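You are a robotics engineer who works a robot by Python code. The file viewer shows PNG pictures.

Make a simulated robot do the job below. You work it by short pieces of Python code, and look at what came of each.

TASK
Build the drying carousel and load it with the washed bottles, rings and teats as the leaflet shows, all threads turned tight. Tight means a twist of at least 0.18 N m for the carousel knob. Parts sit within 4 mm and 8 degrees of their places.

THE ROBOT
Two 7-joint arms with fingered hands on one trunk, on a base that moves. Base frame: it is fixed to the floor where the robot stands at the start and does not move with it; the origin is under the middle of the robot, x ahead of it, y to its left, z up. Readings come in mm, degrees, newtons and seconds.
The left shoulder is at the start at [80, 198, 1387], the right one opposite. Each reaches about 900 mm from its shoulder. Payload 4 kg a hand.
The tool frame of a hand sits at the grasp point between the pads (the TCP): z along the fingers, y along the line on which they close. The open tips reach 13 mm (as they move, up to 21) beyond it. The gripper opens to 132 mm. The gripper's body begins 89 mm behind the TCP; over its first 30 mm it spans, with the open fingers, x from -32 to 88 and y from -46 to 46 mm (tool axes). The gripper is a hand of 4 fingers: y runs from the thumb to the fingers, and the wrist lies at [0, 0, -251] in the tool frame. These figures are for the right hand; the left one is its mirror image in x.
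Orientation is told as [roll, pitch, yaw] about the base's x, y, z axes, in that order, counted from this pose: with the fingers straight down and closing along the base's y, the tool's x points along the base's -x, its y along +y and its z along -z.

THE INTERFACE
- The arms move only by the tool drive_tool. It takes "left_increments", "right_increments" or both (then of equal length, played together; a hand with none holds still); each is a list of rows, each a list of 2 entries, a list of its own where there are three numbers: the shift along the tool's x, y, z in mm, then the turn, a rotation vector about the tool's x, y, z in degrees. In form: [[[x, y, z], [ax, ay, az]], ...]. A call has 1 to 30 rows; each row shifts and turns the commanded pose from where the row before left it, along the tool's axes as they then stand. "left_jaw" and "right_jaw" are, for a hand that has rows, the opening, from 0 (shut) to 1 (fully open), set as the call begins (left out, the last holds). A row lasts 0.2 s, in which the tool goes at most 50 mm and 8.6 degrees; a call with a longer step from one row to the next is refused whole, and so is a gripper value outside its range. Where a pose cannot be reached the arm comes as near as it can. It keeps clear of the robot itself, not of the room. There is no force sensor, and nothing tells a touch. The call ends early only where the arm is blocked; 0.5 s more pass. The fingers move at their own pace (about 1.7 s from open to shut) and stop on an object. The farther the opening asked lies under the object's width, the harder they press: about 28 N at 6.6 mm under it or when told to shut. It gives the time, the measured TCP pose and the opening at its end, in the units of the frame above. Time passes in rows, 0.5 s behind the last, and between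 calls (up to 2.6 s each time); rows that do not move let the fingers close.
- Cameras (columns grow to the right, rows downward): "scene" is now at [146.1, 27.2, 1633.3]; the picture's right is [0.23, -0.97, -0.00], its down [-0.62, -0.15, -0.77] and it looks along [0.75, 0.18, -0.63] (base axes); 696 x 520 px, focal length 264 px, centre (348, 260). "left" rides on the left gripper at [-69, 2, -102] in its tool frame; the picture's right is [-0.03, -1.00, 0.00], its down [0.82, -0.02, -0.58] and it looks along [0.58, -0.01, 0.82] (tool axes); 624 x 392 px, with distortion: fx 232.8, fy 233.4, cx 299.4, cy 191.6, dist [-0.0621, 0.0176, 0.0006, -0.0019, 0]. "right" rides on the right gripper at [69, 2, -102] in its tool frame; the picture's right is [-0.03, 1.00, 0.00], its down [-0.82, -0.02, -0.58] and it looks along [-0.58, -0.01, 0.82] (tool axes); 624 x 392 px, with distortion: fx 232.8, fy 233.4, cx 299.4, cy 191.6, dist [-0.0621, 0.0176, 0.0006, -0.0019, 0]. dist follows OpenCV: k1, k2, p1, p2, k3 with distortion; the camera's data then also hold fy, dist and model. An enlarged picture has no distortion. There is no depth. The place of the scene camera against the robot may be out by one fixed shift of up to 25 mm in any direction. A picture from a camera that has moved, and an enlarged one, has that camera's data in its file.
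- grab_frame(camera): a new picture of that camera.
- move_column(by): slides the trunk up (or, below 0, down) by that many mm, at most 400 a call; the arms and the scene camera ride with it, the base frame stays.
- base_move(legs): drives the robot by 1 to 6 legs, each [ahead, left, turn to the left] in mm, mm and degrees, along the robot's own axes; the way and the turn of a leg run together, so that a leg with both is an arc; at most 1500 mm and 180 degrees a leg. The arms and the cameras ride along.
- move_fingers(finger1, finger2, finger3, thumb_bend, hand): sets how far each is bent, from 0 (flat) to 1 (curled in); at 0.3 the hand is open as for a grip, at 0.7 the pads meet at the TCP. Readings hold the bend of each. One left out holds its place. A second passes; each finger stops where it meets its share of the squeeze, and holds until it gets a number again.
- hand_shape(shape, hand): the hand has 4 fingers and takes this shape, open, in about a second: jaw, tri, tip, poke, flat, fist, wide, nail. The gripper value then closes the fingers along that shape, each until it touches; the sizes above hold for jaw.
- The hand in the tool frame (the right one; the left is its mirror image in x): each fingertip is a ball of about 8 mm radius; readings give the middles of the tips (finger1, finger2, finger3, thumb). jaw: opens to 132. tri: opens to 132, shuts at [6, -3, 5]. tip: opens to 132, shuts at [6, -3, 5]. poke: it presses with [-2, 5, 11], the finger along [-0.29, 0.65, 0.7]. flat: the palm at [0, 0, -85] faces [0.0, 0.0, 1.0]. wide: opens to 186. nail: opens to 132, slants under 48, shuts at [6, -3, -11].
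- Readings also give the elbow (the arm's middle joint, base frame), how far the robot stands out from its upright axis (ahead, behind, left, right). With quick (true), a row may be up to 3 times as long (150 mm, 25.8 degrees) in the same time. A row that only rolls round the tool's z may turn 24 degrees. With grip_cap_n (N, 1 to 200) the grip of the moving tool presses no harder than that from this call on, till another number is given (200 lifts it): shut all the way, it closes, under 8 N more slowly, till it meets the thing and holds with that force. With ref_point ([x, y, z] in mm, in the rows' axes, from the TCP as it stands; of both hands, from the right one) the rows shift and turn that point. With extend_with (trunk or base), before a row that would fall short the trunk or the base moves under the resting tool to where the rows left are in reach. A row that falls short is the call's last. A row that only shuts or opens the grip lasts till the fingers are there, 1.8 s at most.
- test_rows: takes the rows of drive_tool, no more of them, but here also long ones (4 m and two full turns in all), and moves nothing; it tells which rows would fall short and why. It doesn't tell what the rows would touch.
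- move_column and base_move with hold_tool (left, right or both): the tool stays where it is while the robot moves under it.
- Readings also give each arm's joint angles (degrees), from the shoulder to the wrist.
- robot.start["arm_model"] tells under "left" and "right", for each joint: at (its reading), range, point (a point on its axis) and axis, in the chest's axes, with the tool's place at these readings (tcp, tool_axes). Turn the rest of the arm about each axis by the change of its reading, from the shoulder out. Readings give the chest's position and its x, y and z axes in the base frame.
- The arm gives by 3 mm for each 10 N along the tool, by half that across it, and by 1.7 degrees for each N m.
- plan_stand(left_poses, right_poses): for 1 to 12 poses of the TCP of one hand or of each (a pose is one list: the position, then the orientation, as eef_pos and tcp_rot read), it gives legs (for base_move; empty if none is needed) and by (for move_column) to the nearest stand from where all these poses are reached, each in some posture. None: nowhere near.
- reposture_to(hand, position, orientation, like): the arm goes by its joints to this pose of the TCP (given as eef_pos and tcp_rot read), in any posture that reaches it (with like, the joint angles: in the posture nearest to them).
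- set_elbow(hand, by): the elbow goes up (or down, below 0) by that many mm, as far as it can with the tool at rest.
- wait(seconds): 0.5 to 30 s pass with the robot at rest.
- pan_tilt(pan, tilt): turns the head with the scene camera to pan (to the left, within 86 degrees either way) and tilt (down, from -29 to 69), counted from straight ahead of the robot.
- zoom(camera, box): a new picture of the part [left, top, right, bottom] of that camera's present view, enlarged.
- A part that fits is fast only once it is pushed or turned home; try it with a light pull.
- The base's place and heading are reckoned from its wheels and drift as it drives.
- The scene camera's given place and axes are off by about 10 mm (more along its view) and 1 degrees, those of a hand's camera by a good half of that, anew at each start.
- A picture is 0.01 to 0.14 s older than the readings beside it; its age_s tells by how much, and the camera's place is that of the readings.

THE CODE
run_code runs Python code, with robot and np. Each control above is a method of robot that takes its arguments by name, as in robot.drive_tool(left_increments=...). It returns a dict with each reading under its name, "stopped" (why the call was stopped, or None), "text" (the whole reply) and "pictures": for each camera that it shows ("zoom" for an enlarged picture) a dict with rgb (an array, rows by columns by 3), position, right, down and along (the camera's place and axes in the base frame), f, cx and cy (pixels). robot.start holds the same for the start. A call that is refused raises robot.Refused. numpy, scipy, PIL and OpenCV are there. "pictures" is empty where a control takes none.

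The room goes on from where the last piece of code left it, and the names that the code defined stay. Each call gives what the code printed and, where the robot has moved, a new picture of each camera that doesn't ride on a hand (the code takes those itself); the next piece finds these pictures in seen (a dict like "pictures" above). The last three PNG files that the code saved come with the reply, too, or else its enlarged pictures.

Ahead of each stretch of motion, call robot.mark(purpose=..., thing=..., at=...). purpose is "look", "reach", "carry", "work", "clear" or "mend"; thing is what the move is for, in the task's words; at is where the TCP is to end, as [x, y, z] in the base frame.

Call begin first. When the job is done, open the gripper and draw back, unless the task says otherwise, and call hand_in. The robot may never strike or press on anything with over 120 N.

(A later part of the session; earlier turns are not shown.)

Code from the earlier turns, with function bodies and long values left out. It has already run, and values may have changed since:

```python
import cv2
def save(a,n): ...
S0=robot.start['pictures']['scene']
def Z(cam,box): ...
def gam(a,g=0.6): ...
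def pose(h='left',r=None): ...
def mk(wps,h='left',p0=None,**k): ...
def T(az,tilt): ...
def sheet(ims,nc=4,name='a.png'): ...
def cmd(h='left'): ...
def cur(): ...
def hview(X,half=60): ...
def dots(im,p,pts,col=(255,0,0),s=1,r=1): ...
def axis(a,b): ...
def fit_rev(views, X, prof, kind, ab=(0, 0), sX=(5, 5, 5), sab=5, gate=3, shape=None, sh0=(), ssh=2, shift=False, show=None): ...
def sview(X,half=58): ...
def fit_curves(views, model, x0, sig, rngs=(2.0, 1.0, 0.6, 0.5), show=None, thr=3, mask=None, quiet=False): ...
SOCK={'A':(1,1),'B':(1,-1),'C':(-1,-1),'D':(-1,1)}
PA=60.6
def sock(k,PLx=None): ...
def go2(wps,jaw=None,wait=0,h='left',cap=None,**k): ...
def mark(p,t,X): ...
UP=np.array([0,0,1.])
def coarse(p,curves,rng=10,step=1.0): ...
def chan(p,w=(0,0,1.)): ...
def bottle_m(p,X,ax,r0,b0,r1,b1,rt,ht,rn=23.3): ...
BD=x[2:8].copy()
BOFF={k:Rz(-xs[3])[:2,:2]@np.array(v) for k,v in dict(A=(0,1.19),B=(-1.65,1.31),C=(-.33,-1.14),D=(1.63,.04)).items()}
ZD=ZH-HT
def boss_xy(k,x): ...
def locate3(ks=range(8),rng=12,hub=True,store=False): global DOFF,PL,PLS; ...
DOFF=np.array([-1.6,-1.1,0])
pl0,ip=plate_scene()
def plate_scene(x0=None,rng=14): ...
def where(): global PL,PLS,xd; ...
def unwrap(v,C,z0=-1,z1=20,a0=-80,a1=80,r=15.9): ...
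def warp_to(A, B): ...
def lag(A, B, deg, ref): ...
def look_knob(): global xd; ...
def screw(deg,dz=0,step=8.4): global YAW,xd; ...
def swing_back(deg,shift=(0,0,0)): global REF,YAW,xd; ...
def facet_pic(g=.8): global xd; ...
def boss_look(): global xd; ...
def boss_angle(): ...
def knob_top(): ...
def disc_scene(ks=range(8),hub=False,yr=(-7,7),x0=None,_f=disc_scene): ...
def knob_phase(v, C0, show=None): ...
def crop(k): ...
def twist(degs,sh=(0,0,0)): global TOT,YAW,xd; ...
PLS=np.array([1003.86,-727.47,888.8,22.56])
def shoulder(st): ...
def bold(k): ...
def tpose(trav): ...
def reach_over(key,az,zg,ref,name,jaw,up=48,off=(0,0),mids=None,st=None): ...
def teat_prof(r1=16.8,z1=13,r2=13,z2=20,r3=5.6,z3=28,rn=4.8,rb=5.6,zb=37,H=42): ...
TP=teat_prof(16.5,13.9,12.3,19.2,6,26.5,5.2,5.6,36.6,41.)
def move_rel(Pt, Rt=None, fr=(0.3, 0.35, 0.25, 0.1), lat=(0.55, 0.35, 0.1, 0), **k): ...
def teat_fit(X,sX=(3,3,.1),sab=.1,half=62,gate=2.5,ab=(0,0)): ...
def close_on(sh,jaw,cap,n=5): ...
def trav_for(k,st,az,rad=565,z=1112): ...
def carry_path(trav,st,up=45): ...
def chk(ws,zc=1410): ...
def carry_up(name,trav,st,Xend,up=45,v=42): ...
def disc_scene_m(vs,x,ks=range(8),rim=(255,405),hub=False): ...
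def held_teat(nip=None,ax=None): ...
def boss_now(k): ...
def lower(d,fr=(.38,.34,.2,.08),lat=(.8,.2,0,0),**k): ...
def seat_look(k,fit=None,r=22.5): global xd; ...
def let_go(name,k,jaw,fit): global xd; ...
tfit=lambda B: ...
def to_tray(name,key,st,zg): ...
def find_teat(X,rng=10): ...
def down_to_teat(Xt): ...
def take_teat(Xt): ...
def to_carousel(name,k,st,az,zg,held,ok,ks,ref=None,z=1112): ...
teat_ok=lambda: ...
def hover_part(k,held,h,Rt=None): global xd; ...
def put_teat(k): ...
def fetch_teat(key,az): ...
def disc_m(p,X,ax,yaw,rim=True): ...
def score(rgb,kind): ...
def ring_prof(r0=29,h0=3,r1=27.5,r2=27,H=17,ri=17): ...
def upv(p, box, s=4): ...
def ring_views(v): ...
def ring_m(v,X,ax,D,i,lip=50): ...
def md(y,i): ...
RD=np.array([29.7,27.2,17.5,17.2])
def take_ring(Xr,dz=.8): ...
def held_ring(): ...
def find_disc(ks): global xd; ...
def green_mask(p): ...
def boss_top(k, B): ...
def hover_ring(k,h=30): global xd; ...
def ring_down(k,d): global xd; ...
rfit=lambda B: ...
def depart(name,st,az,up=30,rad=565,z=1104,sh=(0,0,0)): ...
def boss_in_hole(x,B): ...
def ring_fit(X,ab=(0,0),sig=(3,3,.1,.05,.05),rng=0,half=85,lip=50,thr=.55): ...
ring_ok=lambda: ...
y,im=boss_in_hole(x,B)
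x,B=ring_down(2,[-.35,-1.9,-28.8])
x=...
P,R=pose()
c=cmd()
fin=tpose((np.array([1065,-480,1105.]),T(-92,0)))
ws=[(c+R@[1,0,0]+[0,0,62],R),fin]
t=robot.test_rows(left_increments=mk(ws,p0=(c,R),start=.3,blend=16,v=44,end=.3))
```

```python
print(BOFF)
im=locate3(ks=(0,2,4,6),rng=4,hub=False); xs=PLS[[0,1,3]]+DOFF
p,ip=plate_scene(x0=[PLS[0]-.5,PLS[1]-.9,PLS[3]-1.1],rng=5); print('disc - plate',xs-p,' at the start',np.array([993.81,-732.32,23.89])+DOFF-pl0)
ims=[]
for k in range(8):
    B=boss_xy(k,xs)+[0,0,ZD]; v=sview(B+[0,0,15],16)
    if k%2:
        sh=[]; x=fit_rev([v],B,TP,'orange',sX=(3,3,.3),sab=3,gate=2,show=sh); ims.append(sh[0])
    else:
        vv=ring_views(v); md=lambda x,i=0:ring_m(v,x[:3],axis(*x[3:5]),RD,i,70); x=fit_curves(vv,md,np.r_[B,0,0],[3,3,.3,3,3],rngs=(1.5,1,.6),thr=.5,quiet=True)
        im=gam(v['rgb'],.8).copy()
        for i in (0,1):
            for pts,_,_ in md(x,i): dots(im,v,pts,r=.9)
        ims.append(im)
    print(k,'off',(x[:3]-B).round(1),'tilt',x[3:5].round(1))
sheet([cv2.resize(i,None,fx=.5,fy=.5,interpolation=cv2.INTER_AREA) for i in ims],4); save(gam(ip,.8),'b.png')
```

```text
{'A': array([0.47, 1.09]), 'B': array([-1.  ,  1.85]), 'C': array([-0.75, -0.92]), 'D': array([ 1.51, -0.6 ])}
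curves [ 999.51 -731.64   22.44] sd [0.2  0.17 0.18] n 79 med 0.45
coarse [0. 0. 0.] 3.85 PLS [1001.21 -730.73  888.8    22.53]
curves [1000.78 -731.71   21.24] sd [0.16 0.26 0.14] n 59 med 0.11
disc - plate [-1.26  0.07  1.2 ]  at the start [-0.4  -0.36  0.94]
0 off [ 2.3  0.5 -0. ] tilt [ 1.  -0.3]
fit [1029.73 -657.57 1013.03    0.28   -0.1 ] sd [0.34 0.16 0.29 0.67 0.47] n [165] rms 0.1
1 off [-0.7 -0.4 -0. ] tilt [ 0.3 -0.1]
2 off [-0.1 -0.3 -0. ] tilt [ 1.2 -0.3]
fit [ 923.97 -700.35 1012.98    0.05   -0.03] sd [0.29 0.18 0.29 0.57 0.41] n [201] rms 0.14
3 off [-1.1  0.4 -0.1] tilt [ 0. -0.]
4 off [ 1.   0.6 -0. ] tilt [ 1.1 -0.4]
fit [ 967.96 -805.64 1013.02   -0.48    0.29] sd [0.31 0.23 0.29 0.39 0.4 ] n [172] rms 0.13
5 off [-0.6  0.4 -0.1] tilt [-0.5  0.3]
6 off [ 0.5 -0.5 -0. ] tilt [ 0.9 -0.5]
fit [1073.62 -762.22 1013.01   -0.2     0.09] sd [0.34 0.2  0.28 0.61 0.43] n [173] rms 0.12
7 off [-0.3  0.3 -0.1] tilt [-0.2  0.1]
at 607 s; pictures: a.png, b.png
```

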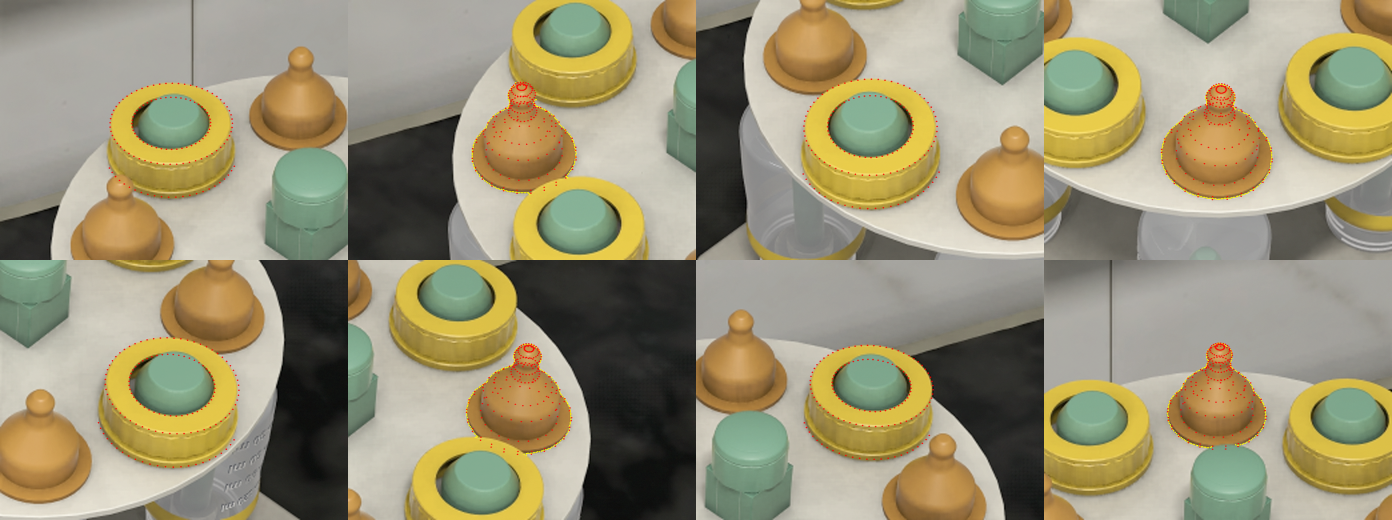

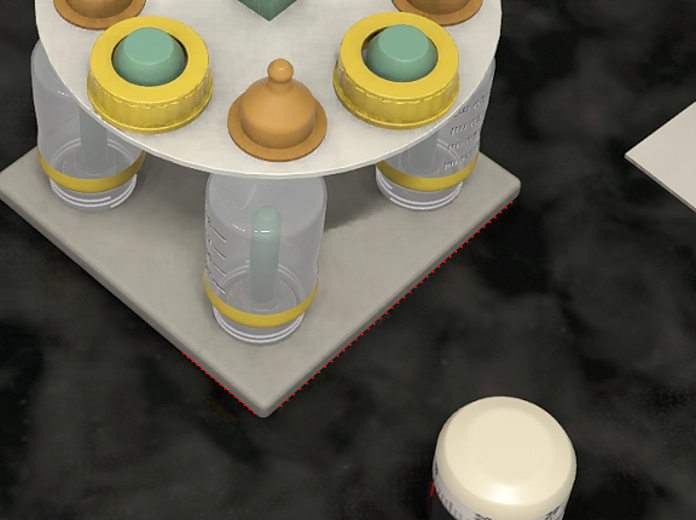

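```python
PLf=np.array([p[0]+1.3,p[1]+.54,888.8,p[2]+1.04]); PL=PLf+[1.2,-1.2,0,0]; print(PLf,PLS,SOCK,PA)
ims=[]
for k in 'ABCD':
    S=sock(k); print(k,S.round(0)); 
    if S[0]>1050: continue
    S_=S-[1.2,-1.2,0]-[2.1,.3,0]; v=sview(S+[0,0,12],20); c=chan(v)
    md=lambda x,i=0:[bottle_m(v,np.r_[x[:2],874.4],UP,*BD)[j] for j in (0,1,3)]
    d,sc=coarse(c,md(S_),4,.5); x=fit_curves([c],md,S_[:2]+d[:2],[3,3],rngs=(1.2,.8,.5),thr=.6); print('bottle',k,'off',x-S_[:2],'before',BOFF[k])
    im=gam(v['rgb'],.8).copy()
    for pts,_,_ in md(x): dots(im,v,pts,r=.8)
    dots(im,v,np.array([[*S_[:2],z] for z in range(890,950,4)]),(0,0,255),r=1); ims.append(im)
kf=[k for k in 'ABCD' if sock(k)[0]>1050][0]; v=hview(sock(kf)+[0,0,15],32); vfar=v; ims.append(gam(v['rgb'],.6)[::-1,::-1].copy()); sheet(ims,2)
```

```text
[1002.08 -731.17  888.8    22.28] [1001.21 -730.73  888.8    22.53] {'A': (1, 1), 'B': (1, -1), 'C': (-1, -1), 'D': (-1, 1)} 60.6
A [1036. -653.  889.]
curves [1033.76 -651.49] sd [0.09 0.09] n 90 med 0.7
bottle A off [0.68 0.94] before [0.47 1.09]
B [1082. -765.  889.]
C [ 970. -811.  889.]
curves [ 965.55 -810.63] sd [0.09 0.1 ] n 82 med 0.73
bottle C off [-1.33 -0.11] before [-0.75 -0.92]
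D [ 924. -699.  889.]
curves [ 923.25 -696.69] sd [0.09 0.08] n 90 med 0.54
bottle D off [2.33 1.68] before [ 1.51 -0.6 ]
at 607 s; pictures: a.png
```

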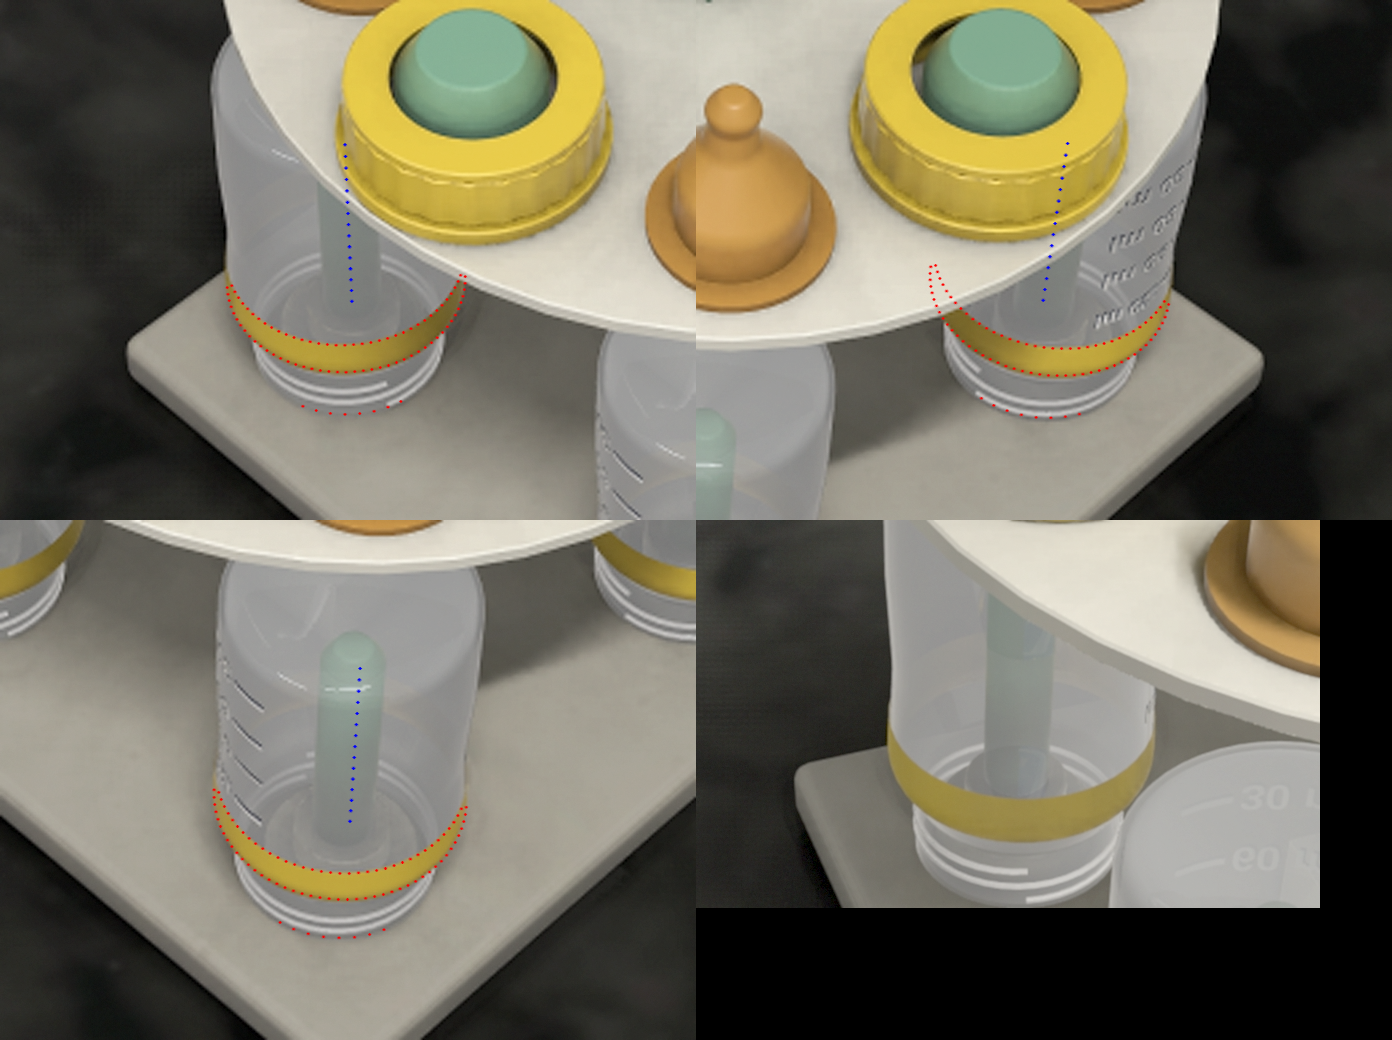

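```python
res={}; ims=[]
for k in 'AB':
    S=sock(k); v=hview(S+[0,0,10],40); c=chan(v)
    md=lambda x,i=0:[bottle_m(v,np.r_[x[:2],874.4],UP,*BD)[j] for j in (0,1,3)]
    d,sc=coarse(c,md(S),7,.5); x=fit_curves([c],md,S[:2]+d[:2],[3,3],rngs=(1.2,.8,.5),thr=.4); res[k]=x-S[:2]; im=gam(v['rgb'],.6).copy()
    for pts,_,_ in md(x): dots(im,v,pts,r=.8)
    ims.append(im[::-1,::-1].copy())
print(res,'B off',res['B']-res['A']+[.68,.94],'before',BOFF['B']); sheet(ims,2)
save(gam(Z('scene',[225,120,695,470])['rgb'],.8),'b.png'); save(gam(S0['rgb'],.8),'c.png')
```

```text
curves [1034.88 -651.4 ] sd [0.11 0.09] n 90 med 0.79
curves [1078.87 -762.07] sd [0.14 0.15] n 90 med 1.19
{'A': array([-1.5 ,  1.92]), 'B': array([-3.46,  3.4 ])} B off [-1.28  2.42] before [-1.    1.85]
at 607 s; pictures: a.png, b.png, c.png
```

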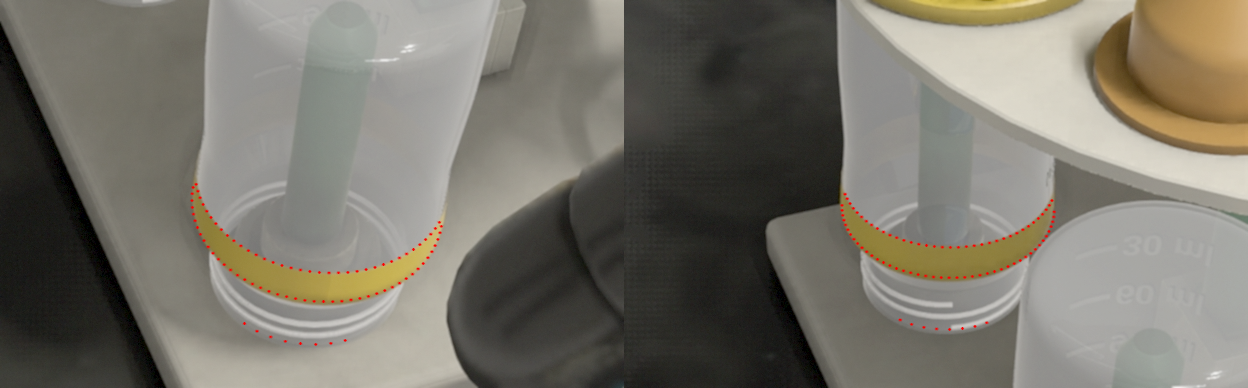

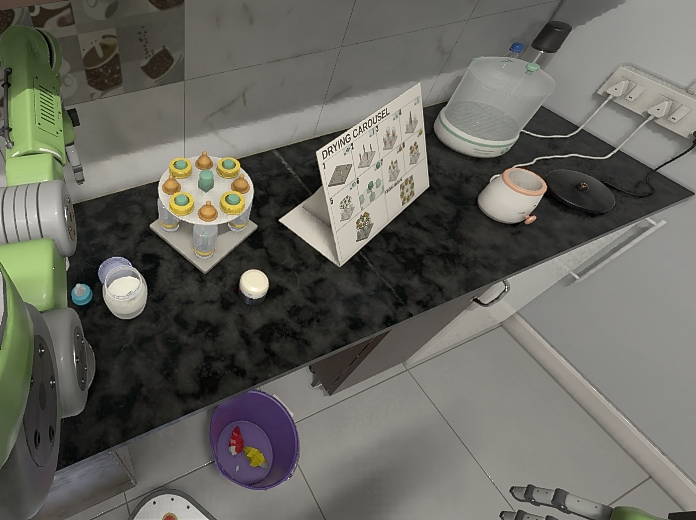

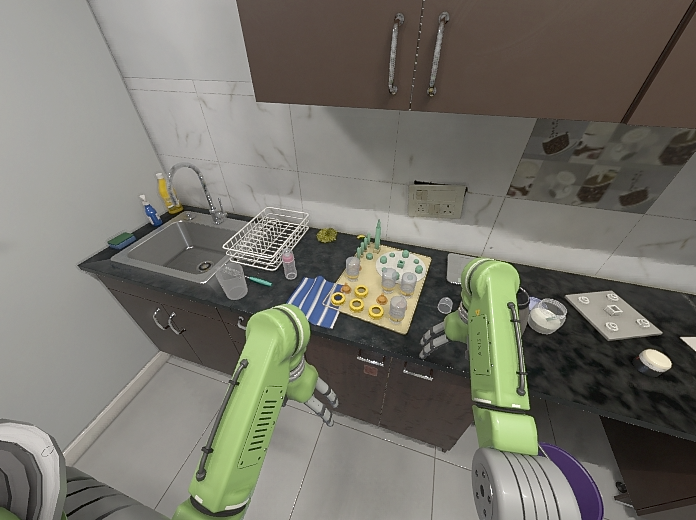

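Request:
hand_in()

```text
Handed in.
```

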